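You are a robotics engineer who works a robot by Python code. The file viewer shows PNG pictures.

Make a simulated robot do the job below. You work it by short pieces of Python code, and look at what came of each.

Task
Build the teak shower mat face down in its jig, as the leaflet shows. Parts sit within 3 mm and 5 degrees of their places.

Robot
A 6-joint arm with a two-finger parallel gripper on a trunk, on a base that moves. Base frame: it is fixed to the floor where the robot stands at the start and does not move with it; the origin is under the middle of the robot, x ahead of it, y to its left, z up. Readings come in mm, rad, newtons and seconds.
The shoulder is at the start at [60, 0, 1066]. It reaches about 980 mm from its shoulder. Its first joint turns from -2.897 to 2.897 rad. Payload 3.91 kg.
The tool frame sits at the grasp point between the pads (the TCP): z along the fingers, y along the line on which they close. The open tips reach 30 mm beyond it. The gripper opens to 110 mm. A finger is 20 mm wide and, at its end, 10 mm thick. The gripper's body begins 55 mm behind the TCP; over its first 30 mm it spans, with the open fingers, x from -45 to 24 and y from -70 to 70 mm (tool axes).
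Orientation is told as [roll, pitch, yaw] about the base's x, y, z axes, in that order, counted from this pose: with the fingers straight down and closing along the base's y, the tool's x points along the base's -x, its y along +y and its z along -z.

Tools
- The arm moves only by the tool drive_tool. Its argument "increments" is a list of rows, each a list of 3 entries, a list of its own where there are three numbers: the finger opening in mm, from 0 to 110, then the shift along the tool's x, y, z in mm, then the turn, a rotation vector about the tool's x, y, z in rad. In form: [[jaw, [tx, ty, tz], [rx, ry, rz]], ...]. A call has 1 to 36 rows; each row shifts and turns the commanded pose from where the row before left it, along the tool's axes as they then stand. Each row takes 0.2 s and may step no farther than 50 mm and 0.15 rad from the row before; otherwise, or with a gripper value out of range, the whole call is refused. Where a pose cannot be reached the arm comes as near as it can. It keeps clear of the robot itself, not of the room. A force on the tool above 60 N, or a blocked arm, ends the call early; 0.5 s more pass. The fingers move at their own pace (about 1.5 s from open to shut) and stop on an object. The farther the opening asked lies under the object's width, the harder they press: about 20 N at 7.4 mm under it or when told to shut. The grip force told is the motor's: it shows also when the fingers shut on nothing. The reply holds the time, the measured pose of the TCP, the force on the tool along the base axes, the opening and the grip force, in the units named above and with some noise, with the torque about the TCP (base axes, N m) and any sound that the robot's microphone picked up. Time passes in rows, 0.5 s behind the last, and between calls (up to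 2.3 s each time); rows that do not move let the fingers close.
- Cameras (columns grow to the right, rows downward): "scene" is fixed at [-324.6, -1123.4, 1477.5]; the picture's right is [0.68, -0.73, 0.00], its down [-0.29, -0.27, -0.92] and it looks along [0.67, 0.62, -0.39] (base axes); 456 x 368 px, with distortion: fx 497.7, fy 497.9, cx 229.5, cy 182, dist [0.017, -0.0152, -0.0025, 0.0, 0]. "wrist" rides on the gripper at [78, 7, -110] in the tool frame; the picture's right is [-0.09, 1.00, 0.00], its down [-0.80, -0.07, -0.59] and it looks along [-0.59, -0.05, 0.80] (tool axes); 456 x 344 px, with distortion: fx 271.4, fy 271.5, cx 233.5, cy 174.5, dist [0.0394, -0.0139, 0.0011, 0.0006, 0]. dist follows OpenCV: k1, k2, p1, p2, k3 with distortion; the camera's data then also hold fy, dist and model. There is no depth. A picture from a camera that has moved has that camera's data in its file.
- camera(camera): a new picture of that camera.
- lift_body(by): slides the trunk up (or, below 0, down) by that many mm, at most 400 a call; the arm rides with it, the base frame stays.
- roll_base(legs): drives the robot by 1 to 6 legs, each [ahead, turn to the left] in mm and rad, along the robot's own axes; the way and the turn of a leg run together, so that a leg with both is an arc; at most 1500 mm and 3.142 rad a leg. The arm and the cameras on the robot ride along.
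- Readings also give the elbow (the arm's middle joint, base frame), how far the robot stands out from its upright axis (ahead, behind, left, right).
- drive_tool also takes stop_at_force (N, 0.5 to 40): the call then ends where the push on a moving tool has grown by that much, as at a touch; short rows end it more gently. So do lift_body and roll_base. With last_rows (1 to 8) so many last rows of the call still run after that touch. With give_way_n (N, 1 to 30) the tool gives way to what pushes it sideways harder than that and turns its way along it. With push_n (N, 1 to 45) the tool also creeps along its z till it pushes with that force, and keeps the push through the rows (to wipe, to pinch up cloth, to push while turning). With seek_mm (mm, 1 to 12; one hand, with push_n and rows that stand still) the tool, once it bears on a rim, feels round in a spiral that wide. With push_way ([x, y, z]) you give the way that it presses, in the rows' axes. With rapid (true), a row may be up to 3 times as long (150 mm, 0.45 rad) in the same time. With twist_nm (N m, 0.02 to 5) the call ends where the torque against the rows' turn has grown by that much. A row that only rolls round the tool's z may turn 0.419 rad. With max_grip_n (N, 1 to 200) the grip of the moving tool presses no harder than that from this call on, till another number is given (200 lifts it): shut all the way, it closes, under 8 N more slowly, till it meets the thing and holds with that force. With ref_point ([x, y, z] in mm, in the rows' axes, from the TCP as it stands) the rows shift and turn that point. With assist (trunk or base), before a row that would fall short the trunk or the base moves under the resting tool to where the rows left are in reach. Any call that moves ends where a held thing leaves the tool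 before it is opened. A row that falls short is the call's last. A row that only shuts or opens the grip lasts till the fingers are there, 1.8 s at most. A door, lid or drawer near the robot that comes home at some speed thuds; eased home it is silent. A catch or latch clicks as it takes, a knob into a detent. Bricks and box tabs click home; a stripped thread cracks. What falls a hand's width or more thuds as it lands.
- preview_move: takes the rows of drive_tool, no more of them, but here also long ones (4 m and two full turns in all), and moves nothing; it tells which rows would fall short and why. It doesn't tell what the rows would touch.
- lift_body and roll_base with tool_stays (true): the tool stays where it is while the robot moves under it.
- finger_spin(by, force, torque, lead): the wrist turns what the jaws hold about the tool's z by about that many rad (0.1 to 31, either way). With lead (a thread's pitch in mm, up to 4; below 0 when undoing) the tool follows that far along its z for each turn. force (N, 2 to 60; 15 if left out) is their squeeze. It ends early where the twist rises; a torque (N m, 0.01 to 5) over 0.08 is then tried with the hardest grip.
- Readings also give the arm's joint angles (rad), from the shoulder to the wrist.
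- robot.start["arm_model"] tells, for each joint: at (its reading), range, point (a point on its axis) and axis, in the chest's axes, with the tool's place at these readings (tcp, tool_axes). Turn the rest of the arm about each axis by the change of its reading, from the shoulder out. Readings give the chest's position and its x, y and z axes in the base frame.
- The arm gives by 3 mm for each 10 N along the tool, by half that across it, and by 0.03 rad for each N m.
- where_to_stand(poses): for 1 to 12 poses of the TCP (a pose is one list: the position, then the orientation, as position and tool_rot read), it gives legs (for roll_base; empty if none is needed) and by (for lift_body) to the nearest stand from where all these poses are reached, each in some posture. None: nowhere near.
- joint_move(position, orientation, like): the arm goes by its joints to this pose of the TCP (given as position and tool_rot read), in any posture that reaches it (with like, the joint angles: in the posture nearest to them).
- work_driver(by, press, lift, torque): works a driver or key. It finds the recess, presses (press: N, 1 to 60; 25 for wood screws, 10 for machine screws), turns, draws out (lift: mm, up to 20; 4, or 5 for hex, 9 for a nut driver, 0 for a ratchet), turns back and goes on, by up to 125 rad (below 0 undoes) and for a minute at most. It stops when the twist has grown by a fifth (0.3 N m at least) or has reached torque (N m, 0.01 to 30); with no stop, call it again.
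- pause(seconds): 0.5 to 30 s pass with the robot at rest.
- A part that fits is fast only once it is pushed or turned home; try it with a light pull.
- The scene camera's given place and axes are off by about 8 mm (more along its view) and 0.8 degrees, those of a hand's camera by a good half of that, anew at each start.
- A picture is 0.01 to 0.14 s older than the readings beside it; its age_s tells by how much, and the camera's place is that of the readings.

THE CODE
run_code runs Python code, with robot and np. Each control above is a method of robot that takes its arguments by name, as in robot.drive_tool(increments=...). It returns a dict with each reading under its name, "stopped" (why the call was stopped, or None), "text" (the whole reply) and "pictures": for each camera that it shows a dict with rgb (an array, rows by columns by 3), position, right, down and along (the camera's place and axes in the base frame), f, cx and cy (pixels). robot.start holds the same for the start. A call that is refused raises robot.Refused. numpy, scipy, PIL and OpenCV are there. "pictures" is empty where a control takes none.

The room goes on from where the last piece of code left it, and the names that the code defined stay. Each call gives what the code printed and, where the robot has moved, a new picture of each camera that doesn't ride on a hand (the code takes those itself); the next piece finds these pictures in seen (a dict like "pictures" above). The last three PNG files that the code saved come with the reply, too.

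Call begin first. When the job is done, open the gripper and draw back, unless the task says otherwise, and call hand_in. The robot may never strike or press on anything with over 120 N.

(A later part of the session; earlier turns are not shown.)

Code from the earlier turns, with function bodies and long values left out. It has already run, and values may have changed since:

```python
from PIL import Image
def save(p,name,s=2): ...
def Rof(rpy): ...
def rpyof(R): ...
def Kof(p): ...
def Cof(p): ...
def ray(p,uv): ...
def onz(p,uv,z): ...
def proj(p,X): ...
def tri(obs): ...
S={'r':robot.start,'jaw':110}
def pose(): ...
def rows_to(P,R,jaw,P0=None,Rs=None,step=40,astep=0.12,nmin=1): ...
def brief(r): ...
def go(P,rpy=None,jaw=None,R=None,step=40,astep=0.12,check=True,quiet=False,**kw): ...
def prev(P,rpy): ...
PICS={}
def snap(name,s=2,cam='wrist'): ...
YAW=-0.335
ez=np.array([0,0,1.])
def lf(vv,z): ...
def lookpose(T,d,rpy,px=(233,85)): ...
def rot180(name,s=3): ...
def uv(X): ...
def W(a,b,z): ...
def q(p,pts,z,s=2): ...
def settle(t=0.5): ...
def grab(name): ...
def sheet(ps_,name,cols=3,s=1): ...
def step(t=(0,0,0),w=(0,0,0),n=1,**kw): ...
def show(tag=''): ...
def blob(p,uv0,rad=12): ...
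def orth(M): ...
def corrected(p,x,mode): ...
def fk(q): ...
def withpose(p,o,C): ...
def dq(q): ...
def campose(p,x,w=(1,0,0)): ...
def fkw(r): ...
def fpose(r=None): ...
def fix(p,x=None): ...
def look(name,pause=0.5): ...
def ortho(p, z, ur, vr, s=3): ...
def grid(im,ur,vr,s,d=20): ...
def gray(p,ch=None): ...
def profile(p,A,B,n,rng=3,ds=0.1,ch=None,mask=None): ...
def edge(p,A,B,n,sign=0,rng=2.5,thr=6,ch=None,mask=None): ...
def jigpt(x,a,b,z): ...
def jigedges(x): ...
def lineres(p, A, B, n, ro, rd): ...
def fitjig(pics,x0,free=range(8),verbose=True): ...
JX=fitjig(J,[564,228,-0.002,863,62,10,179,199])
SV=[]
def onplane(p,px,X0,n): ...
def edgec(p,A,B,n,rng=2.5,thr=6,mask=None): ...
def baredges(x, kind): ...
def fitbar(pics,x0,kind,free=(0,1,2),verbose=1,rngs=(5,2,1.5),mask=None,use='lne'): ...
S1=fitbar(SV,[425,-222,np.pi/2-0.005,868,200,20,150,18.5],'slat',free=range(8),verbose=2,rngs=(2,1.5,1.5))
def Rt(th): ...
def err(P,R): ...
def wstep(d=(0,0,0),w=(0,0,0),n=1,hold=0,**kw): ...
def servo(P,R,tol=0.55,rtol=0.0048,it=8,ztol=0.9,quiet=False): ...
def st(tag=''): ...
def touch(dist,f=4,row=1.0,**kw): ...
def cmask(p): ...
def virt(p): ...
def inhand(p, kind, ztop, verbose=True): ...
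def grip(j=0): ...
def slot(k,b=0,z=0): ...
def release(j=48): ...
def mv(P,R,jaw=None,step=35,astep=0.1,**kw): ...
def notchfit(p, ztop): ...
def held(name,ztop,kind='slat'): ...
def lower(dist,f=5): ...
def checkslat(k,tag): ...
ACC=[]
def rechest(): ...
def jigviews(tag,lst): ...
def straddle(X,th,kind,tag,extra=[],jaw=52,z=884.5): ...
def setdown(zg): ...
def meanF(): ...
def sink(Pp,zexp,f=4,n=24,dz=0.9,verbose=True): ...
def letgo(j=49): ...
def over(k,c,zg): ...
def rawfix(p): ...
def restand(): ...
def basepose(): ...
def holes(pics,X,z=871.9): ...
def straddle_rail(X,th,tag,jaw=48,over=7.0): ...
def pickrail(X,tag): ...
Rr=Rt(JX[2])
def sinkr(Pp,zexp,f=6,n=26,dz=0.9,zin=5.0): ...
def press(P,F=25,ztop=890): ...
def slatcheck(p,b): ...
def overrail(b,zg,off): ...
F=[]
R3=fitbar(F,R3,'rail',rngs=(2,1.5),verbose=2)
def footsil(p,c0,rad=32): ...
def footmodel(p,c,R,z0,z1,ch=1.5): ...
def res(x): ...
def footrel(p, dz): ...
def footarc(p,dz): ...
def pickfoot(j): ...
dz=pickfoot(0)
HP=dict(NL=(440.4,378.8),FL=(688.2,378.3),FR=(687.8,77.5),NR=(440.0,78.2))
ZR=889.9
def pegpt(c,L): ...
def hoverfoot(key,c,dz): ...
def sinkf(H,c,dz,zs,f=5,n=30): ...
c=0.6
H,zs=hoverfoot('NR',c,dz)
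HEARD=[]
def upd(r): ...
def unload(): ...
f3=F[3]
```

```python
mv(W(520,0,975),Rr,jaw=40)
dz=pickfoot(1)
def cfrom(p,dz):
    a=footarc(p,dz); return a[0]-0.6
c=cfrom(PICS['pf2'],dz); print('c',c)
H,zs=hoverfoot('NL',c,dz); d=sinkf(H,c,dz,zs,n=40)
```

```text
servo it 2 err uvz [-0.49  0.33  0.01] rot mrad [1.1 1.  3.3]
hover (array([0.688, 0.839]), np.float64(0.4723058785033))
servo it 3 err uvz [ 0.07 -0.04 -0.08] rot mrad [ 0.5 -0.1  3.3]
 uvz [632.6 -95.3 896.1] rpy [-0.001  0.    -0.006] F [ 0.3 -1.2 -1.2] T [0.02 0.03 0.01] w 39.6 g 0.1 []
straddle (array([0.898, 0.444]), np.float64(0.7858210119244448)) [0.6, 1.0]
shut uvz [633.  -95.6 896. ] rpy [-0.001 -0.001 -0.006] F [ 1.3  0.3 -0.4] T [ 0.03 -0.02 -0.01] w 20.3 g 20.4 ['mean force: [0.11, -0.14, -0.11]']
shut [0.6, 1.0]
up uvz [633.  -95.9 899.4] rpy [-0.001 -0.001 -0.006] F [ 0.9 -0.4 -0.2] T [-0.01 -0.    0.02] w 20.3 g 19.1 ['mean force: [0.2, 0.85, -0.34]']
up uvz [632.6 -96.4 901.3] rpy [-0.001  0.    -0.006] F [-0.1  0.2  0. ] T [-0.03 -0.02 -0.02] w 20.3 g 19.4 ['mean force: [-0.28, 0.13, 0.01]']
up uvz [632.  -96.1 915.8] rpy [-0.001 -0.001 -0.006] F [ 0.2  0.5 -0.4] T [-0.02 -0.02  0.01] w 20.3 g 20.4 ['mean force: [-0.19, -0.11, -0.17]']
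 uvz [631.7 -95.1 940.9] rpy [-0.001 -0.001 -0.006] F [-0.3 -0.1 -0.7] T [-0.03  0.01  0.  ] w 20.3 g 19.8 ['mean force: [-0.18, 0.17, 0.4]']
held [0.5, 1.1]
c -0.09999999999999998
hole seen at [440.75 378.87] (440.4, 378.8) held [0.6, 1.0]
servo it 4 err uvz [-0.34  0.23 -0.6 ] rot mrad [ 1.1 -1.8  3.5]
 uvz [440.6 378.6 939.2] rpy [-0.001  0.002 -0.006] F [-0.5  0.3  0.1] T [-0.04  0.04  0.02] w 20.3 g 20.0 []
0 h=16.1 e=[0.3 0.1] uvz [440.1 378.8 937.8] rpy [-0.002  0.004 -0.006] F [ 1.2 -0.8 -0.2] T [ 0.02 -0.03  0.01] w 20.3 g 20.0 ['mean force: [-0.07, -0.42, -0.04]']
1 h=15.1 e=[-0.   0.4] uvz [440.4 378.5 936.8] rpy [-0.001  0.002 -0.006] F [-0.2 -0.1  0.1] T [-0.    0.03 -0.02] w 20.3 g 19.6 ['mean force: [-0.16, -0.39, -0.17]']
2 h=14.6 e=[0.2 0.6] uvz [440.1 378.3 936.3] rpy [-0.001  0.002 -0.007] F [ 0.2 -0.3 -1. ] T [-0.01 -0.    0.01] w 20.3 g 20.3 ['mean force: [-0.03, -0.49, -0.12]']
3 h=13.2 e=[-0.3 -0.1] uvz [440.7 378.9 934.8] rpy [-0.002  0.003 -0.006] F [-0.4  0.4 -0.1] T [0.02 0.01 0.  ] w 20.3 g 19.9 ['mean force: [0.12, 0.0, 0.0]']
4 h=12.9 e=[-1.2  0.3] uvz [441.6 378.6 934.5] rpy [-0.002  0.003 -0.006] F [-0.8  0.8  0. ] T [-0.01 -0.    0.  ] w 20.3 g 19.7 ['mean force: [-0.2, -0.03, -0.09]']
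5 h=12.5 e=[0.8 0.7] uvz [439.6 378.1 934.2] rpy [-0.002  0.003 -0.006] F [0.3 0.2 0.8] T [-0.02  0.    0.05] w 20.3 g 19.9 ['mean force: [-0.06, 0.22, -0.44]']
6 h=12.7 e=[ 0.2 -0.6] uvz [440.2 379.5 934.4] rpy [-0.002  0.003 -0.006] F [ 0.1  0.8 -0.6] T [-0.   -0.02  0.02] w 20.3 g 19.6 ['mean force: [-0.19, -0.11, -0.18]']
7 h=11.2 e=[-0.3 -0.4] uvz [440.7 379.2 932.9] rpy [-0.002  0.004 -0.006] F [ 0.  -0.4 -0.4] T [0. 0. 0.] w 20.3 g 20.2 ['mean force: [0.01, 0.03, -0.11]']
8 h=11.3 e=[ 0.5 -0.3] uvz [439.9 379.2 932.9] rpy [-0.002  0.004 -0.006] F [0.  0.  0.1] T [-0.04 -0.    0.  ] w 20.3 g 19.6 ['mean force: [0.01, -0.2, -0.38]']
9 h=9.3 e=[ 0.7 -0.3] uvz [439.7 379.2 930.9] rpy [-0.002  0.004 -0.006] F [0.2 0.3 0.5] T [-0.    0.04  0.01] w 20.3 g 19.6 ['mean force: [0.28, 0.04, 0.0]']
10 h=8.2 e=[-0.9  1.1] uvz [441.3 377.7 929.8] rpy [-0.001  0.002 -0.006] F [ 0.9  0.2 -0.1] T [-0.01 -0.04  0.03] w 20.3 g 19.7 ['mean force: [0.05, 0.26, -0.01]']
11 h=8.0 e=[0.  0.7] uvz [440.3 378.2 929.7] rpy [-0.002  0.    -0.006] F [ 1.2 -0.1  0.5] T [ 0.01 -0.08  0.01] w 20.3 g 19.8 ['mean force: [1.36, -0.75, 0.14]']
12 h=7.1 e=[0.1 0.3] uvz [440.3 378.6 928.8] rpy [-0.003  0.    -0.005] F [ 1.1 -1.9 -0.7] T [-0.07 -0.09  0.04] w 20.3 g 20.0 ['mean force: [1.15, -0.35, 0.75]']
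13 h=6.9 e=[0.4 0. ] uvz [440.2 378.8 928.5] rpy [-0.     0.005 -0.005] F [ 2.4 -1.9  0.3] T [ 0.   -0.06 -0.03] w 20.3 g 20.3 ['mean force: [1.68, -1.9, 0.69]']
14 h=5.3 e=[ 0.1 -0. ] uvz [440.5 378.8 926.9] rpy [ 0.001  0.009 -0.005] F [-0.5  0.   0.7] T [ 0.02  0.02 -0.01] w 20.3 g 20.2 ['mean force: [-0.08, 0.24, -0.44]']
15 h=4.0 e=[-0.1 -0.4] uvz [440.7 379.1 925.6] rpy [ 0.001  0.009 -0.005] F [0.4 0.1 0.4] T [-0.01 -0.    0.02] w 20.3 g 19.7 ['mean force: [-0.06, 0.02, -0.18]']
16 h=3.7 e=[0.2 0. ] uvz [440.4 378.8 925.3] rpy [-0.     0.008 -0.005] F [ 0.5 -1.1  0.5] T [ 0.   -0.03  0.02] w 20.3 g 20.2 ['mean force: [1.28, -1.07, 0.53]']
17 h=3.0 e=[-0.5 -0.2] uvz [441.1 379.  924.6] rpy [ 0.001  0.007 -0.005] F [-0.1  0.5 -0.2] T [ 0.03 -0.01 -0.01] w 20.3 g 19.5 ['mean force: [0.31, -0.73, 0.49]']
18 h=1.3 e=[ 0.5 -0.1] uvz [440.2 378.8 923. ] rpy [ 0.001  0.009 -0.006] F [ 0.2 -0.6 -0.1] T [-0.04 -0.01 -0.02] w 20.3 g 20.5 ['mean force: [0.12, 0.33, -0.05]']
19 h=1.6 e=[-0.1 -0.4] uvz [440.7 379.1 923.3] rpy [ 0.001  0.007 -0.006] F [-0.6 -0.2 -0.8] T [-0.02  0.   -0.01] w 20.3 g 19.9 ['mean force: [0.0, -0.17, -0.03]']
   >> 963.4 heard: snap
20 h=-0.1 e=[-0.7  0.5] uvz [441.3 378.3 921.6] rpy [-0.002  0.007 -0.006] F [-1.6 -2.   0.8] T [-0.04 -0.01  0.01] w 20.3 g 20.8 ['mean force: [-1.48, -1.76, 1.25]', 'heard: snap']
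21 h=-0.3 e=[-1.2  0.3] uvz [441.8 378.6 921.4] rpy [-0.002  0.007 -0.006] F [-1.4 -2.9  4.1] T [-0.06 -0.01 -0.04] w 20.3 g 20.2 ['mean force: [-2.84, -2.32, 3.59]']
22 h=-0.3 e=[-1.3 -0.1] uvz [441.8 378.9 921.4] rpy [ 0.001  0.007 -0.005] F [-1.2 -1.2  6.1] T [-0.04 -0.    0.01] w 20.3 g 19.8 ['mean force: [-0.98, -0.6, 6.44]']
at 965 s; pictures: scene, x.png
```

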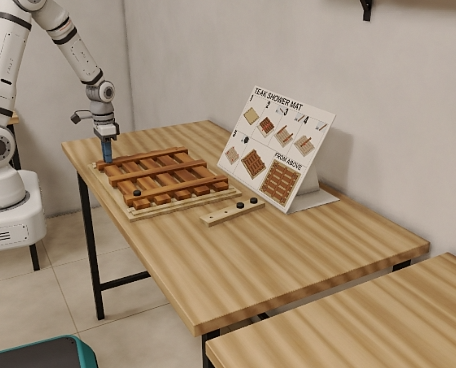

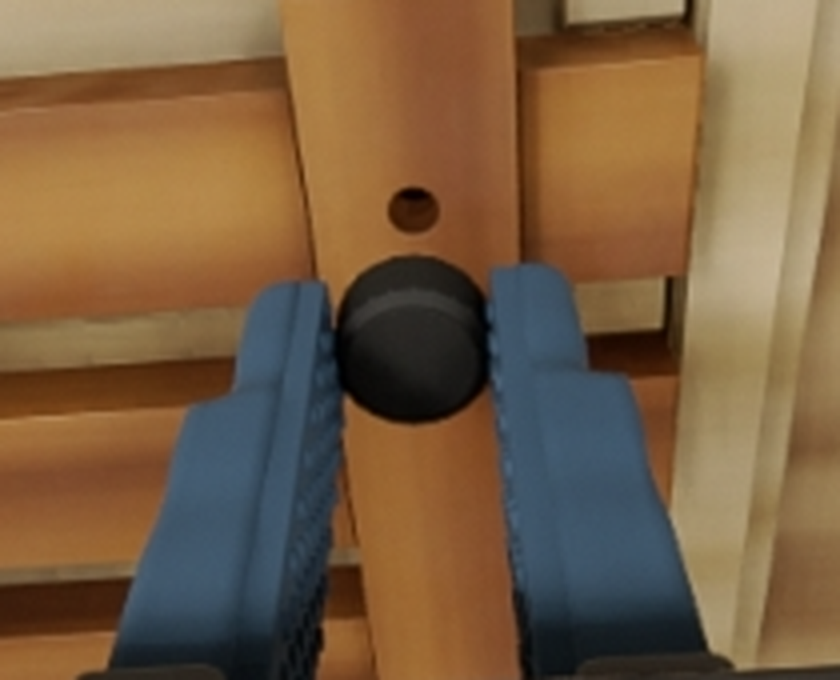

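```python
def finishfoot(zs):
    r=upd(robot.drive_tool(increments=[[0,[0,0,0],[0,0,0]]]*6,push_n=16)); st('push h=%.1f'%(fpose()[0][2]-zs))
    unload(); release(36); st('open'); r=wstep((0,0,20),n=5,stop_at_force=5); assert not r['stopped']; wstep((0,0,30),n=2)
finishfoot(zs)
mv(W(620,-40,975),Rr,jaw=40)
dz=pickfoot(2); c=cfrom(PICS['pf2'],dz)+0.2; print('c',c)
H,zs=hoverfoot('FL',c,dz); d=sinkf(H,c,dz,zs,n=40)
```

```text
push h=-0.8 uvz [442.1 378.5 920.9] rpy [ 0.001  0.006 -0.006] F [-1.9 -0.9 16.7] T [-0.08  0.06 -0.01] w 20.3 g 20.4 ['mean force: [-1.63, -0.77, 14.9]']
unloaded uvz [441.8 378.6 921.6] rpy [-0.     0.005 -0.007] F [ 2.1 -3.   2.3] T [-0.04 -0.01  0.  ] w 20.3 g 20.1 ['mean force: [1.01, -2.65, 2.52]']
open uvz [440.7 379.3 920.5] rpy [ 0.001  0.005 -0.007] F [-0.1 -0.3 -0.5] T [-0.02 -0.01 -0.01] w 35.7 g 0.1 ['mean force: [-0.17, -0.04, 0.26]']
servo it 1 err uvz [ 0.91 -0.08  0.46] rot mrad [0.3 1.5 2. ]
hover (array([ 0.939, -0.982]), np.float64(0.8495683332144489))
servo it 7 err uvz [ 0.41  0.06 -0.29] rot mrad [0.3 1.5 3.3]
 uvz [681.6 -87.6 896.3] rpy [-0.    -0.002 -0.006] F [-0.   1.   0.1] T [ 0.02  0.03 -0.01] w 39.5 g 0.1 []
straddle (array([-0.3  ,  0.474]), np.float64(0.9175557256547845)) [0.6, 1.1]
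shut uvz [682.3 -86.7 895.8] rpy [-0.001 -0.002 -0.004] F [ 0.1  0.1 -0.1] T [ 0.02 -0.03  0.02] w 20.2 g 19.7 ['mean force: [-0.01, -0.43, 0.1]']
shut [1.0, 1.5]
up uvz [682.1 -87.8 898.7] rpy [-0.    -0.002 -0.006] F [-0.8 -0.6  0.1] T [ 0.03 -0.03 -0.02] w 20.2 g 20.0 ['mean force: [0.26, -0.36, 0.0]']
up uvz [681.7 -87.6 901.5] rpy [-0.    -0.002 -0.006] F [ 0.7  0.5 -0.9] T [-0.02 -0.02  0.05] w 20.2 g 20.2 ['mean force: [0.06, 0.12, 0.27]']
up uvz [681.6 -88.1 916.7] rpy [-0.001 -0.003 -0.004] F [ 0.4 -0.2  0.3] T [-0.05  0.02  0.  ] w 20.2 g 20.6 ['mean force: [-0.46, -0.01, -0.08]']
 uvz [681.1 -88.4 940.3] rpy [-0.    -0.002 -0.004] F [ 0.1  0.4 -0.7] T [0.01 0.03 0.02] w 20.2 g 19.7 ['mean force: [-0.34, -0.39, 0.01]']
held [1.0, 1.5]
c 0.6000000000000001
hole seen at [688.07 377.66] (688.2, 378.3) held [1.0, 1.5]
servo it 2 err uvz [ 0.08  0.45 -0.93] rot mrad [-0.7  2.9 -0.4]
 uvz [688.7 377.8 939.3] rpy [ 0.001 -0.003 -0.002] F [-0.2 -0.7  0.7] T [ 0.01  0.01 -0.03] w 20.2 g 20.2 []
0 h=17.2 e=[-0.3 -1. ] uvz [689.1 379.3 938.6] rpy [ 0.    -0.002 -0.002] F [-0.3 -0.2 -0.3] T [ 0.   -0.01  0.  ] w 20.2 g 20.1 ['mean force: [-0.22, 0.0, -0.12]']
1 h=16.5 e=[0.4 0.4] uvz [688.3 377.9 937.9] rpy [ 0.    -0.002 -0.002] F [-0.6  0.3  0. ] T [ 0.02 -0.02  0.04] w 20.2 g 19.8 ['mean force: [-0.19, -0.06, 0.0]']
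2 h=15.5 e=[-0.3 -0.1] uvz [689.  378.3 936.9] rpy [ 0.001 -0.003 -0.002] F [0.8 0.6 0.5] T [-0.01 -0.01 -0.02] w 20.2 g 19.8 ['mean force: [0.05, 0.38, 0.0]']
3 h=14.3 e=[-0.8  0.1] uvz [689.5 378.1 935.7] rpy [ 0.001 -0.003 -0.002] F [0.6 0.1 0.1] T [-0.    0.01 -0.01] w 20.2 g 19.9 ['mean force: [-0.09, -0.05, -0.31]']
4 h=13.3 e=[ 0.8 -0.4] uvz [688.  378.7 934.7] rpy [ 0.    -0.002 -0.002] F [ 1.2  0.5 -0.1] T [0.02 0.02 0.02] w 20.2 g 20.2 ['mean force: [0.42, -0.23, 0.23]']
5 h=12.5 e=[ 0.4 -0.4] uvz [688.3 378.7 933.9] rpy [ 0.001 -0.003 -0.002] F [ 0.2 -0.  -0.2] T [-0.04  0.03 -0.02] w 20.2 g 20.1 ['mean force: [-0.21, 0.06, -0.23]']
6 h=11.6 e=[ 0.5 -0.4] uvz [688.2 378.6 933. ] rpy [ 0.    -0.002 -0.002] F [ 0.7  0.  -0.8] T [-0.01  0.03  0.  ] w 20.2 g 19.4 ['mean force: [0.17, 0.02, -0.3]']
7 h=10.1 e=[-1.  -0.3] uvz [689.6 378.5 931.5] rpy [ 0.001 -0.003 -0.002] F [-0.6 -0.4 -0.6] T [ 0.02  0.04 -0.01] w 20.2 g 19.7 ['mean force: [0.15, 0.11, -0.18]']
8 h=9.5 e=[0.3 0.2] uvz [688.4 378.1 930.9] rpy [ 0.    -0.002 -0.002] F [ 0.2 -0.9 -0.4] T [0.01 0.03 0.  ] w 20.2 g 19.4 ['mean force: [0.3, 0.08, -0.46]']
9 h=8.7 e=[ 0.2 -0. ] uvz [688.6 378.3 930.1] rpy [ 0.    -0.002 -0.002] F [-0.9  0.7 -0.1] T [ 0.02 -0.03 -0.01] w 20.2 g 19.8 ['mean force: [-0.19, -0.13, -0.14]']
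10 h=7.4 e=[-0.1  0.4] uvz [688.8 377.9 928.8] rpy [ 0.    -0.002 -0.002] F [ 0.5 -0.5  0.4] T [ 0.   -0.01 -0.03] w 20.2 g 19.9 ['mean force: [-0.42, -0.08, 0.34]']
11 h=7.3 e=[-0.2  0.4] uvz [688.9 377.9 928.7] rpy [ 0.    -0.002 -0.002] F [-0.6 -0.3 -0.1] T [-0.04 -0.    0.01] w 20.2 g 20.1 ['mean force: [-0.34, -0.08, 0.01]']
12 h=5.5 e=[0.4 0.1] uvz [688.3 378.2 926.9] rpy [-0.    -0.    -0.002] F [-1.1  0.4 -0.1] T [-0.02 -0.02 -0.02] w 20.2 g 20.5 ['mean force: [0.15, -0.08, 0.05]']
13 h=4.2 e=[-0.5  0. ] uvz [689.2 378.3 925.6] rpy [ 0.    -0.002 -0.002] F [ 0.   0.2 -0.7] T [0.05 0.01 0.01] w 20.2 g 20.1 ['mean force: [0.29, -0.26, 0.09]']
14 h=4.5 e=[-1.1 -0.1] uvz [689.7 378.4 925.9] rpy [ 0.001 -0.003 -0.002] F [-0.4  0.8  0.2] T [0.01 0.   0.02] w 20.2 g 20.3 ['mean force: [-0.13, 0.03, 0.06]']
15 h=2.8 e=[-0.2  0.3] uvz [688.9 378.  924.2] rpy [ 0.    -0.002 -0.003] F [-0.1 -1.   1. ] T [0.   0.   0.02] w 20.2 g 20.1 ['mean force: [-0.07, -0.53, 0.02]']
16 h=2.6 e=[-0.3  0.3] uvz [689. 378. 924.] rpy [ 0.    -0.002 -0.002] F [0.4 0.  0.9] T [-0.04  0.04 -0.01] w 20.2 g 20.6 ['mean force: [-0.05, -0.04, -0.41]']
17 h=0.9 e=[-0.5  0. ] uvz [689.2 378.3 922.3] rpy [ 0.    -0.002 -0.002] F [ 0.1  0.1 -0.6] T [-0.03 -0.01  0.02] w 20.2 g 19.7 ['mean force: [-0.39, -0.16, 0.01]']
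18 h=0.9 e=[-0.6  0.6] uvz [689.2 377.7 922.3] rpy [ 0.001 -0.003 -0.002] F [-0.   0.1  1. ] T [-0.05 -0.02 -0.05] w 20.2 g 19.6 ['mean force: [0.26, -0.16, 0.52]']
19 h=0.9 e=[-0.6  0.6] uvz [689.2 377.7 922.3] rpy [ 0.001 -0.003 -0.002] F [0.2 0.5 2.7] T [0.   0.02 0.02] w 20.2 g 20.1 ['mean force: [-0.43, 0.07, 2.73]']
   >> 1020.4 heard: snap
20 h=0.6 e=[-0.8  0.8] uvz [689.5 377.5 922. ] rpy [-0.001 -0.002 -0.001] F [ 0.6 -0.3  4.7] T [-0.06  0.02  0.02] w 20.2 g 20.3 ['mean force: [0.08, -0.15, 5.17]', 'heard: snap']
at 1020 s; pictures: scene, x.png
```

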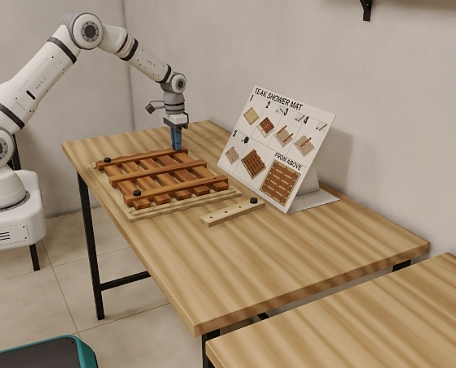

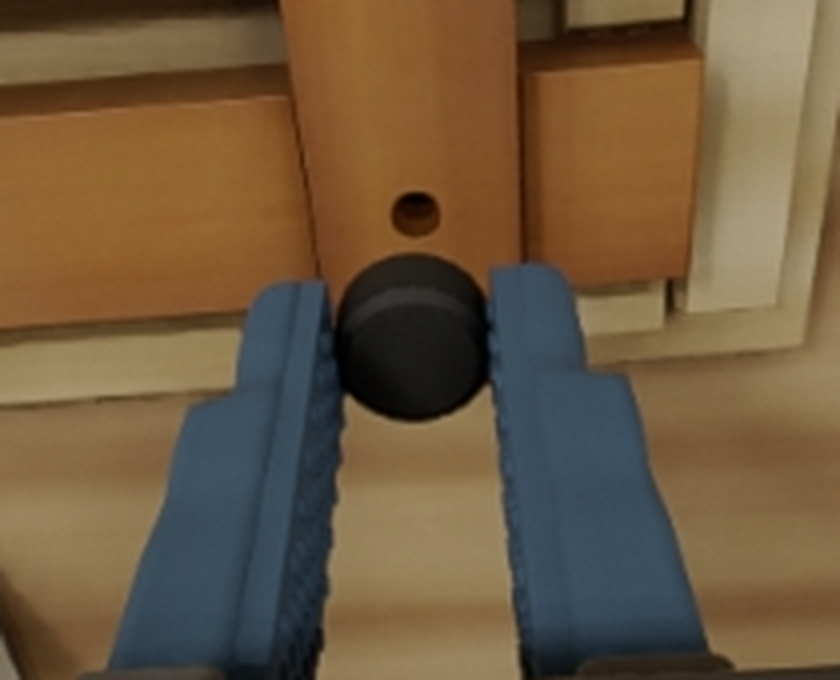

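```python
finishfoot(zs)
mv(W(690,-60,975),Rr,jaw=40)
dz=pickfoot(3); c=cfrom(PICS['pf2'],dz)+0.2; print('c',c)
H,zs=hoverfoot('FR',c,dz); d=sinkf(H,c,dz,zs,n=40)
```

```text
push h=0.2 uvz [689.9 377.7 921.6] rpy [ 0.    -0.007 -0.003] F [-0.3 -2.5 15.9] T [-0.05  0.   -0.02] w 20.2 g 20.3 ['mean force: [0.02, -1.56, 13.77]']
unloaded uvz [689.5 377.7 922.3] rpy [ 0.002 -0.008 -0.003] F [1.4 0.7 4.1] T [ 0.01 -0.02  0.  ] w 20.2 g 20.2 ['mean force: [2.47, 0.11, 4.35]']
open uvz [689.3 377.7 922.2] rpy [ 0.002 -0.006 -0.003] F [-0.  -0.2 -0.1] T [-0.03 -0.01 -0.04] w 36.0 g 0.0 ['mean force: [-0.31, 0.05, -0.07]']
servo it 3 err uvz [-0.37  0.36  0.3 ] rot mrad [-3.2  0.5  0. ]
hover (array([1.055, 1.115]), np.float64(1.064623534043398))
servo it 3 err uvz [ 0.54 -0.08  0.3 ] rot mrad [-3.1  0.5  0.1]
 uvz [731.1 -79.7 895.7] rpy [ 0.003 -0.001 -0.003] F [-0.4  0.6  0.4] T [-0.02  0.02 -0.02] w 39.7 g 0.1 []
straddle (array([0.449, 0.066]), np.float64(0.8881962269075293)) [0.4, 0.7]
shut uvz [731.4 -79.8 895.2] rpy [ 0.003 -0.001 -0.003] F [ 0.2 -0.3  0.5] T [-0.03  0.04  0.  ] w 20.5 g 19.6 ['mean force: [0.31, -0.12, -0.01]']
shut [0.7, 1.0]
up uvz [730.8 -80.9 898.3] rpy [ 0.004  0.001 -0.003] F [-0.   1.   0.3] T [-0.02 -0.02  0.01] w 20.5 g 19.0 ['mean force: [-0.51, 0.01, -0.22]']
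up uvz [730.8 -80.9 900.8] rpy [ 0.003 -0.001 -0.003] F [ 0.   0.  -0.4] T [0.02 0.03 0.01] w 20.5 g 19.3 ['mean force: [0.05, -0.29, -0.54]']
up uvz [731.2 -80.1 915.2] rpy [ 0.004  0.001 -0.003] F [-0.5  1.1 -0.4] T [0. 0. 0.] w 20.5 g 19.4 ['mean force: [-0.08, -0.1, 0.02]']
 uvz [732.1 -79.9 940.8] rpy [ 0.003 -0.002 -0.002] F [0.1 0.  0. ] T [ 0.01 -0.02  0.  ] w 20.5 g 20.2 ['mean force: [-0.09, 0.35, -0.16]']
held [0.6, 1.1]
c 0.2
hole seen at [686.79  77.76] (687.8, 77.5) held [0.7, 1.1]
servo it 9 err uvz [0.5  0.12 1.38] rot mrad [-1.8  5.6 -0.1]
 uvz [687.5  77.4 936.4] rpy [ 0.002 -0.006 -0.002] F [0.5 0.5 0.8] T [0.03 0.   0.02] w 20.5 g 19.8 []
0 h=15.2 e=[-0.4 -1.1] uvz [688.2  78.5 936. ] rpy [ 0.002 -0.004 -0.001] F [-0.1  0.1  0.4] T [-0.01  0.02  0.04] w 20.5 g 20.1 ['mean force: [-0.13, 0.32, -0.33]']
1 h=15.2 e=[-0.4 -1.1] uvz [688.2  78.5 936. ] rpy [ 0.002 -0.004 -0.001] F [ 0.1 -0.6  0.2] T [ 0.03  0.02 -0.02] w 20.5 g 19.5 ['mean force: [0.17, -0.17, 0.11]']
2 h=14.8 e=[ 0.5 -0.1] uvz [687.3  77.5 935.6] rpy [ 0.002 -0.006 -0.002] F [0.1 0.3 0.4] T [-0.   -0.02 -0.01] w 20.5 g 20.0 ['mean force: [-0.03, 0.17, -0.41]']
3 h=13.3 e=[0.9 1. ] uvz [686.9  76.4 934.1] rpy [ 0.002 -0.006 -0.002] F [ 0.2 -0.3 -0.3] T [-0.03 -0.04 -0.01] w 20.5 g 20.2 ['mean force: [-0.28, -0.03, 0.14]']
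4 h=13.7 e=[ 0.1 -1.2] uvz [687.8  78.7 934.5] rpy [ 0.002 -0.004 -0.001] F [-0.1  0.4 -0.3] T [-0.   -0.02 -0.01] w 20.5 g 19.8 ['mean force: [-0.2, -0.23, -0.14]']
5 h=13.9 e=[-0.2  0.2] uvz [688.   77.2 934.7] rpy [ 0.002 -0.006 -0.002] F [ 0.2 -0.2  0.3] T [0.01 0.01 0.01] w 20.5 g 20.2 ['mean force: [0.42, 0.05, 0.28]']
6 h=12.6 e=[1.  1.1] uvz [686.8  76.3 933.4] rpy [ 0.002 -0.004 -0.002] F [-0.1 -0.3 -0.7] T [-0.01 -0.04  0.01] w 20.5 g 20.5 ['mean force: [-0.39, 0.05, -0.28]']
7 h=13.7 e=[ 0.1 -0. ] uvz [687.7  77.4 934.5] rpy [ 0.002 -0.006 -0.002] F [-0.1 -0.   0. ] T [-0.04 -0.01 -0.02] w 20.5 g 20.4 ['mean force: [-0.23, 0.04, -0.04]']
8 h=11.5 e=[ 0.2 -0.1] uvz [687.6  77.5 932.3] rpy [ 0.002 -0.004 -0.002] F [1.  0.7 0.9] T [0.04 0.01 0.03] w 20.5 g 20.2 ['mean force: [0.06, -0.13, 0.15]']
9 h=10.1 e=[-0.2  0.3] uvz [688.   77.1 931. ] rpy [ 0.002 -0.004 -0.002] F [0.4 1.1 0.6] T [0.02 0.01 0.01] w 20.5 g 20.0 ['mean force: [0.03, -0.37, 0.17]']
10 h=9.4 e=[-0.8  0.1] uvz [688.6  77.4 930.2] rpy [ 0.002 -0.006 -0.002] F [ 0.1 -0.4  0.2] T [ 0.02 -0.02 -0.03] w 20.5 g 19.5 ['mean force: [-0.17, 0.18, 0.02]']
11 h=8.9 e=[-0.5  0. ] uvz [688.3  77.4 929.7] rpy [ 0.002 -0.006 -0.002] F [-0.  -0.2 -0.1] T [-0.02 -0.02  0.  ] w 20.5 g 19.5 ['mean force: [0.23, 0.31, -0.13]']
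12 h=7.6 e=[-0.2  1.1] uvz [688.   76.3 928.4] rpy [ 0.003 -0.006 -0.002] F [1.  1.5 0.4] T [ 0.06  0.01 -0.01] w 20.5 g 20.1 ['mean force: [0.8, 1.25, 0.7]']
13 h=7.2 e=[0.4 0.6] uvz [687.7  76.6 928. ] rpy [ 0.006  0.003 -0.003] F [ 0.1 -0.6  0. ] T [ 0.01  0.04 -0.01] w 20.5 g 20.5 ['mean force: [0.47, -0.36, -0.12]']
14 h=7.4 e=[-0.2 -0.6] uvz [688.3  77.9 928.2] rpy [ 0.005  0.003 -0.002] F [-0.6 -0.4  0.9] T [-0.03 -0.   -0.04] w 20.5 g 20.1 ['mean force: [0.08, -0.03, 0.02]']
15 h=5.6 e=[-0.6  0.4] uvz [688.8  76.9 926.4] rpy [ 0.007  0.004 -0.002] F [ 0.3  0.3 -0.1] T [-0.03 -0.02  0.  ] w 20.5 g 19.9 ['mean force: [-0.51, 0.69, 0.29]']
16 h=4.8 e=[-0.4  0.6] uvz [688.5  76.7 925.6] rpy [ 0.006  0.003 -0.003] F [-0.3  0.3  0.3] T [-0.03  0.04  0.  ] w 20.5 g 20.1 ['mean force: [-0.28, 0.35, 0.57]']
17 h=4.0 e=[-0.2  0.5] uvz [688.3  76.8 924.8] rpy [ 0.006  0.004 -0.003] F [-0.2  0.3  0.3] T [ 0.    0.02 -0.01] w 20.5 g 20.2 ['mean force: [-0.61, 0.68, -0.15]']
18 h=3.3 e=[-0.7  0.8] uvz [688.8  76.5 924.1] rpy [ 0.005  0.003 -0.003] F [ 0.  -0.3 -0.6] T [ 0.01  0.03 -0.02] w 20.5 g 19.4 ['mean force: [-0.25, 0.23, 0.39]']
19 h=3.2 e=[-0.6  1. ] uvz [688.7  76.3 924. ] rpy [ 0.004  0.003 -0.002] F [-0.2  0.3 -0.3] T [-0.01  0.05 -0.03] w 20.5 g 19.8 ['mean force: [-0.39, 0.29, 0.35]']
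20 h=0.6 e=[0.5 0.8] uvz [687.7  76.4 921.4] rpy [ 0.007  0.004 -0.003] F [-0.9  2.1 -0.3] T [ 0.04 -0.04  0.02] w 20.5 g 19.9 ['mean force: [-0.16, 0.9, -0.11]']
   >> 1077.6 heard: snap
21 h=0.1 e=[-0.4  0.4] uvz [688.4  76.9 920.9] rpy [ 0.006  0.001 -0.003] F [-0.7  0.6  0. ] T [-0.02 -0.07 -0.01] w 20.5 g 20.0 ['mean force: [0.46, 0.84, 0.82]', 'heard: snap']
22 h=0.1 e=[-0.4  0.2] uvz [688.5  77.  920.9] rpy [ 0.007  0.    -0.002] F [-0.2  1.8  2.9] T [ 0.04 -0.03  0.03] w 20.5 g 19.8 ['mean force: [0.97, 1.64, 2.89]']
23 h=0.1 e=[-0.5 -0.1] uvz [688.5  77.4 920.9] rpy [ 0.004  0.001 -0.003] F [-0.8  0.4  4.7] T [ 0.03  0.02 -0.02] w 20.5 g 20.6 ['mean force: [-0.7, 0.83, 4.96]']
24 h=-0.3 e=[-0.5 -0.1] uvz [688.5  77.4 920.5] rpy [ 0.004 -0.001 -0.002] F [ 1.2 -0.   5.9] T [-0.06 -0.02  0.04] w 20.5 g 19.8 ['mean force: [0.95, -0.82, 6.78]']
at 1080 s; pictures: scene, x.png
```

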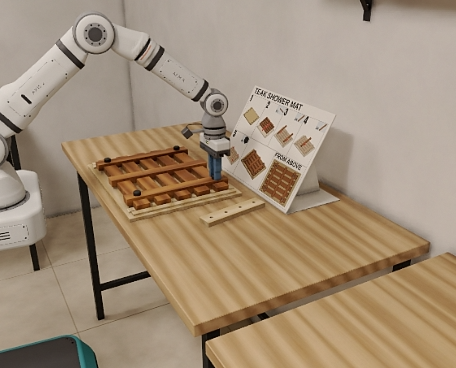

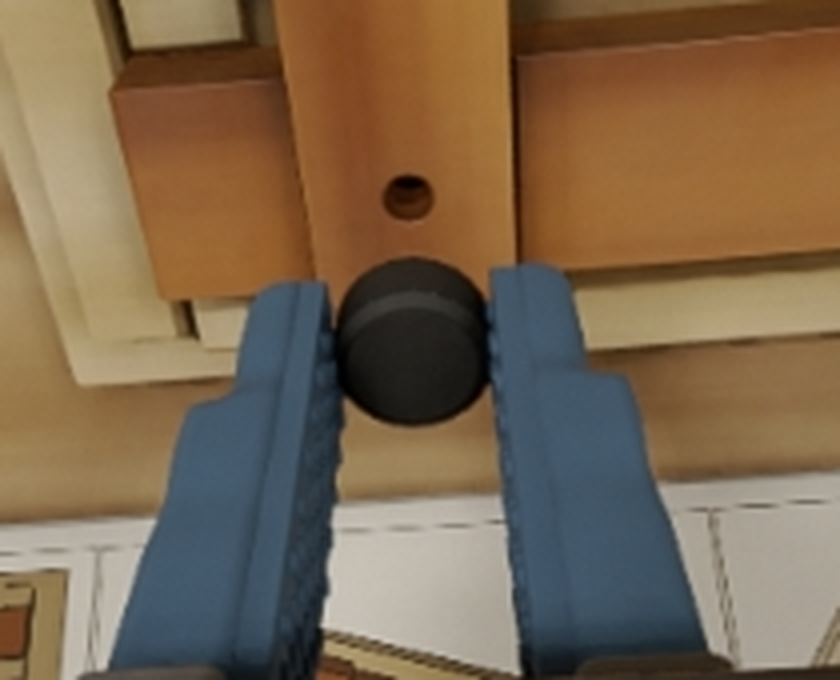

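```python
finishfoot(zs)
S['jaw']=4; wstep(hold=6)
def feel(P,ztop):
    c=fpose()[0]; mv(np.array([c[0],c[1],950]),Rr); mv(np.array([P[0],P[1],950]),Rr,step=30); mv(np.array([P[0],P[1],ztop+38]),Rr,step=10)
    touch(14,3,0.7)
    for k in range(5):
        wstep((0,0,-0.7),hold=3)
        if meanF()[2]>3: break
    z=fpose()[0][2]-30; print(uv(P)[:2].round(0),'top %.1f'%z,'expected',ztop,'F %.1f'%meanF()[2]); wstep((0,0,15),n=3)
for key in ('FR','NR'): feel(W(*HP[key],0),899.8)
feel(jigpt(JX,-124,0,0),889.9)
for key in ('NL','FL'): feel(W(*HP[key],0),899.8)
feel(jigpt(JX,124,0,0),889.9)
mv(W(640,228,1000),Rr,jaw=110)
Z=[]
for i,(a,b,z,ya) in enumerate(((600,330,1060,0),(600,125,1060,0),(480,125,1040,0),(480,330,1040,0),(564,330,1040,-1.571),(564,125,1040,-1.571))):
    mv(W(a,b,z),Rt(ya)); Z.append(look('z%d'%i))
sheet(Z,'sheet.png',3,1)
for k in range(-2,3):
    c=uv(slot(k)); x=fitbar(Z,[c[0],c[1],np.pi/2+JX[2],882.1,199.5,19.92,148.86,18.49],'slat',free=(0,1,2),verbose=0,rngs=(2,1.5),use='le'); print('slat',k,(x[:2]-c[:2]).round(2),'deg',round(np.degrees(x[2]-np.pi/2-JX[2]),2))
for b in(-150,0,150):
    c=uv(jigpt(JX,0,b,0)); x=fitbar(Z,[c[0],c[1],JX[2],889.9,159.9,18,0,0],'rail',free=(0,1,2,3),verbose=0,rngs=(2,1.5)); print('rail',b,(x[:2]-c[:2]).round(2),'deg',round(np.degrees(x[2]-JX[2]),2),'z',x[3].round(1))
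mv(W(560,228,1100),Rt(0)); mv(W(560,228,1200),Rof([0,0.3,YAW])); p=look('final')
ur=(370,760); vr=(-30,480); Image.fromarray(ortho(p,886,ur,vr,2.2)).save('o.png'); print(HEARD)
```

```text
push h=-0.3 uvz [688.8  77.  920.5] rpy [ 0.    -0.007 -0.002] F [ 0.5  0.7 16.6] T [-0.02  0.06  0.  ] w 20.5 g 20.1 ['mean force: [-0.81, -1.09, 14.34]']
unloaded uvz [688.7  77.2 920.9] rpy [ 0.002 -0.004 -0.003] F [-0.4  0.2  2.8] T [ 0.04 -0.04  0.02] w 20.5 g 20.1 ['mean force: [-0.54, 0.83, 2.24]']
open uvz [688.7  77.1 920.2] rpy [ 0.001 -0.002 -0.003] F [0.6 0.5 1.4] T [-0.03  0.02  0.01] w 35.4 g 0.1 ['mean force: [0.42, 0.28, 1.38]']
[688.  78.] top 901.5 expected 899.8 F 3.1
[440.  78.] top 901.1 expected 899.8 F 3.1
[440. 229.] top 890.3 expected 889.9 F 4.0
[440. 379.] top 900.7 expected 899.8 F 3.5
[688. 378.] top 901.5 expected 899.8 F 3.0
[688. 228.] top 889.3 expected 889.9 F 4.6
slat -2 [ 0.55 -0.5 ] deg -0.06
slat -1 [ 0.53 -0.4 ] deg -0.02
slat 0 [ 0.62 -0.59] deg -0.02
slat 1 [ 0.68 -0.32] deg -0.04
slat 2 [ 0.66 -0.4 ] deg -0.02
rail -150 [ 0.85 -0.69] deg -0.11 z 890.3
rail 0 [ 0.88 -0.26] deg -0.05 z 890.3
rail 150 [ 0.98 -0.26] deg -0.09 z 890.4
[(963.4, 'heard: snap'), (1020.4, 'heard: snap'), (1077.6, 'heard: snap')]
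at 1165 s; pictures: scene, sheet.png, o.png
```

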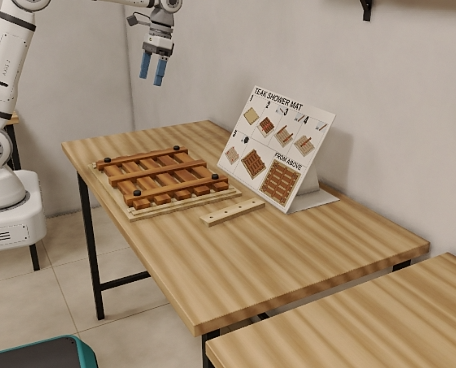

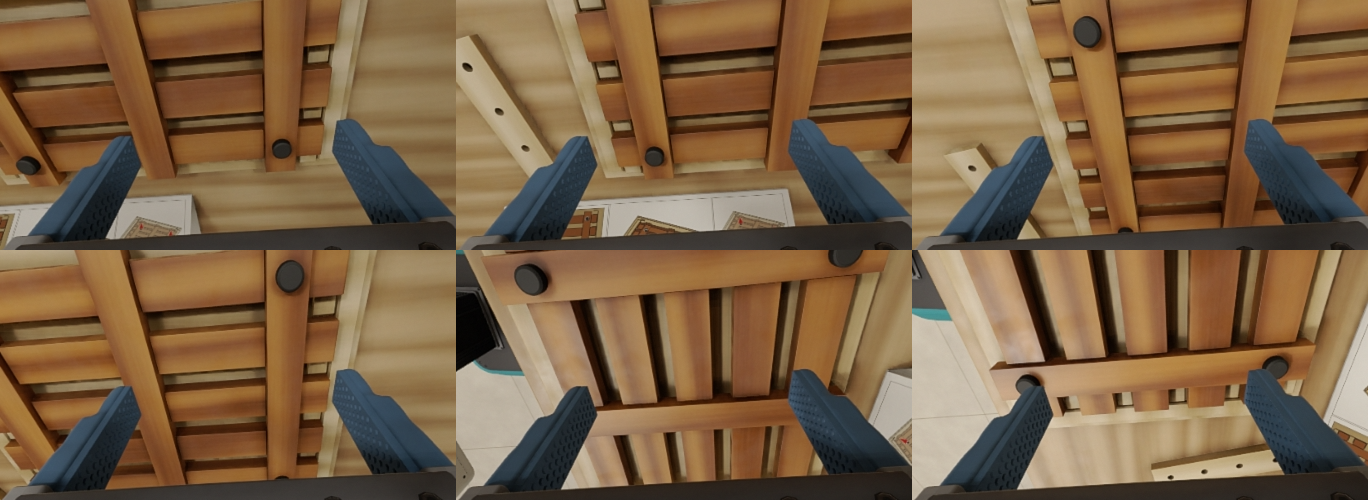

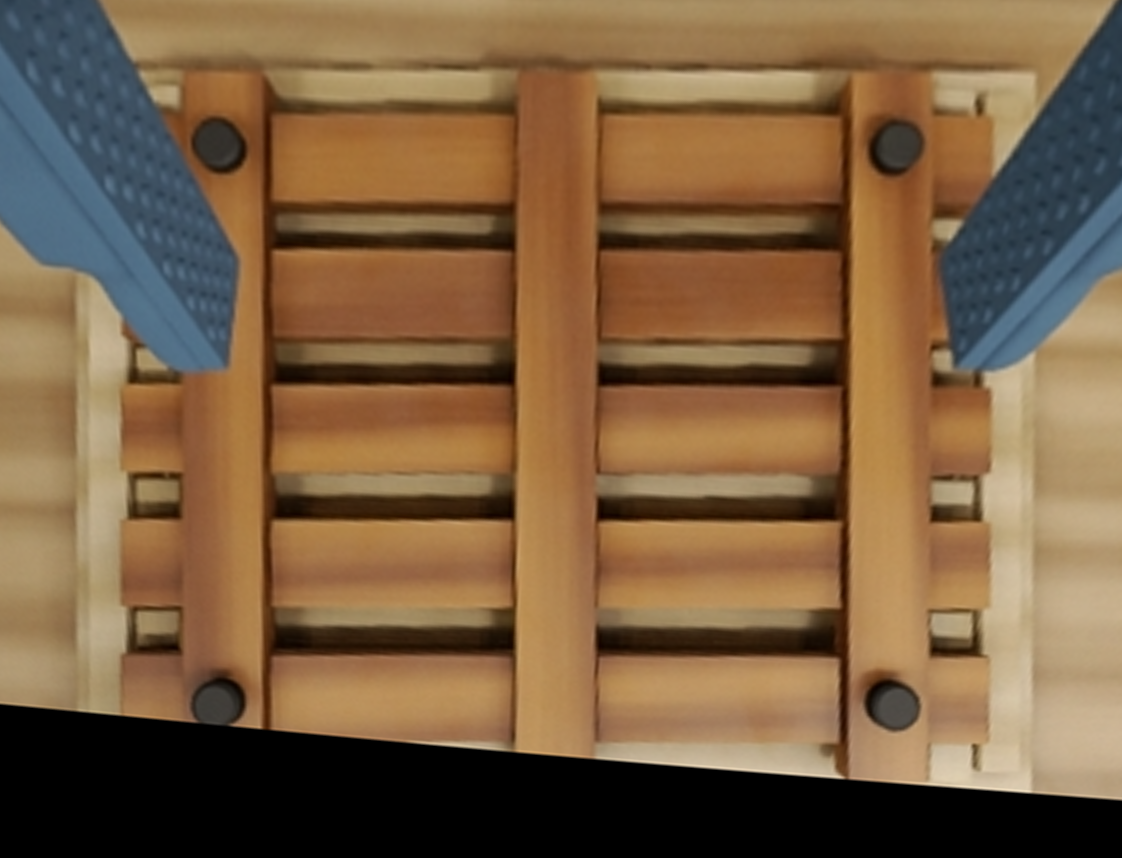

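```python
mv(W(440,228,1200),Rt(0),jaw=110); settle(1.0); st(); save(robot.camera(camera='scene')['pictures']['scene'],'scene.png',3)
```

```text
uvz [ 439.1  228.8 1200.1] rpy [0.005 0.002 0.002] F [-0.4 -0.4 -0.3] T [0.03 0.01 0.  ] w 109.4 g 0.0 ['mean force: [-0.13, 0.18, -0.1]']
at 1167 s; pictures: scene, scene.png
```

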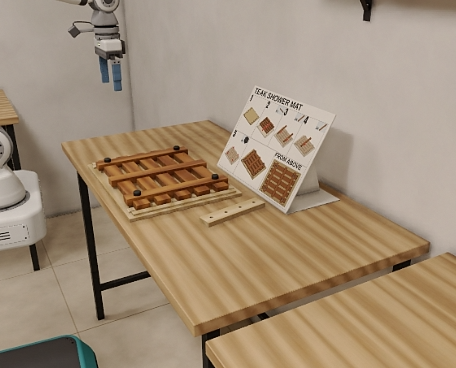

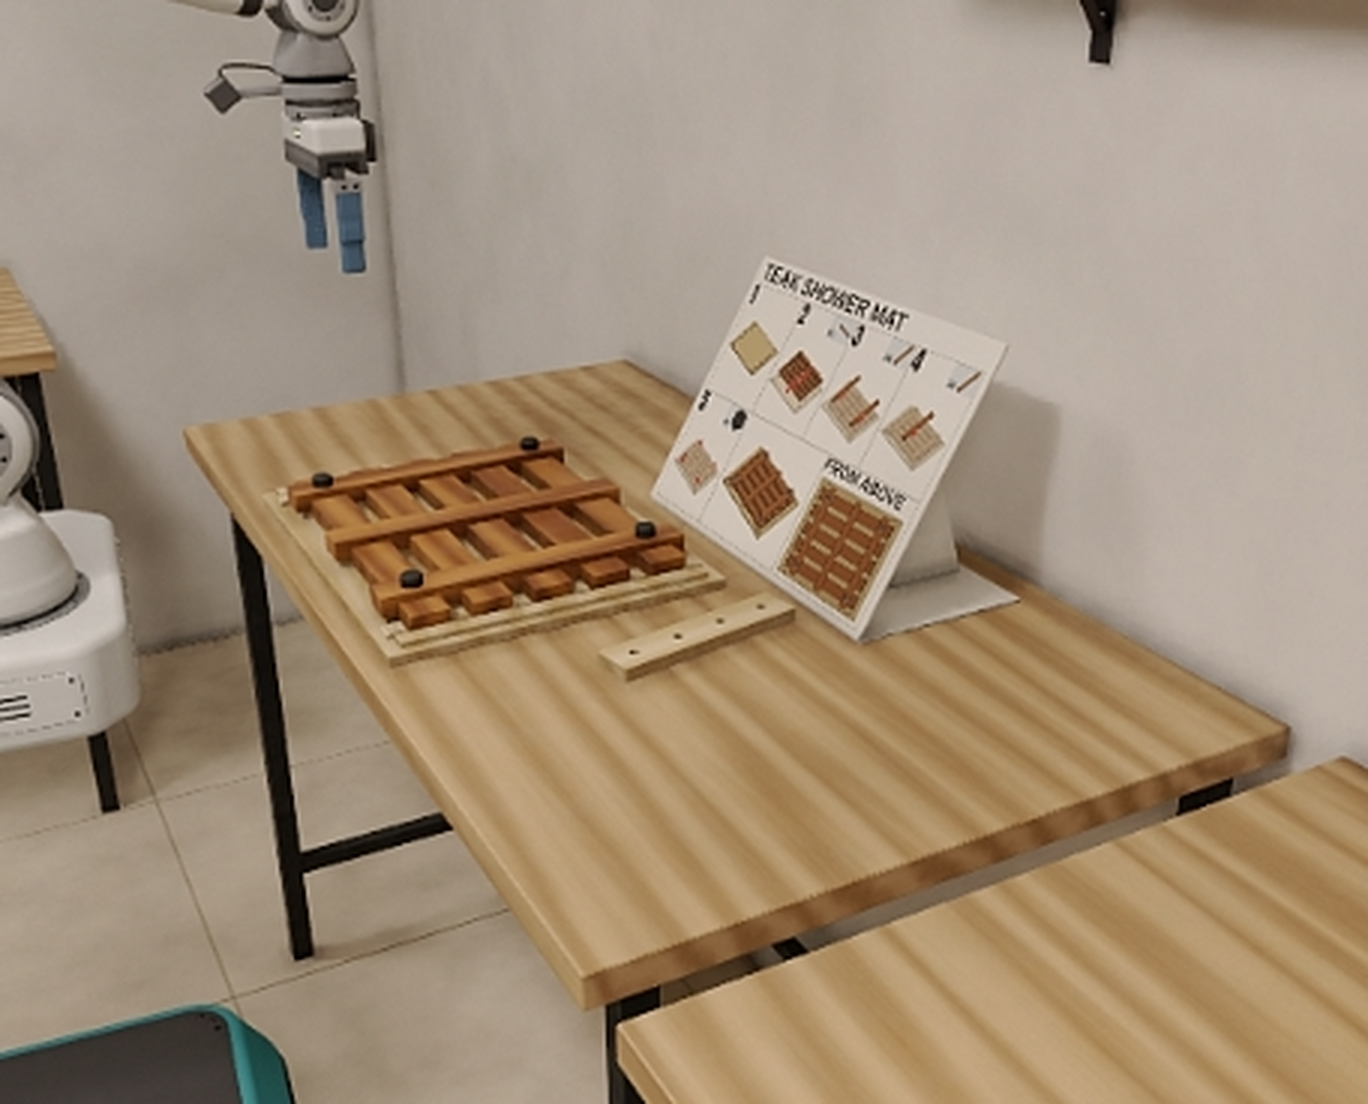

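Request:
hand_in()

```text
Handed in.
```

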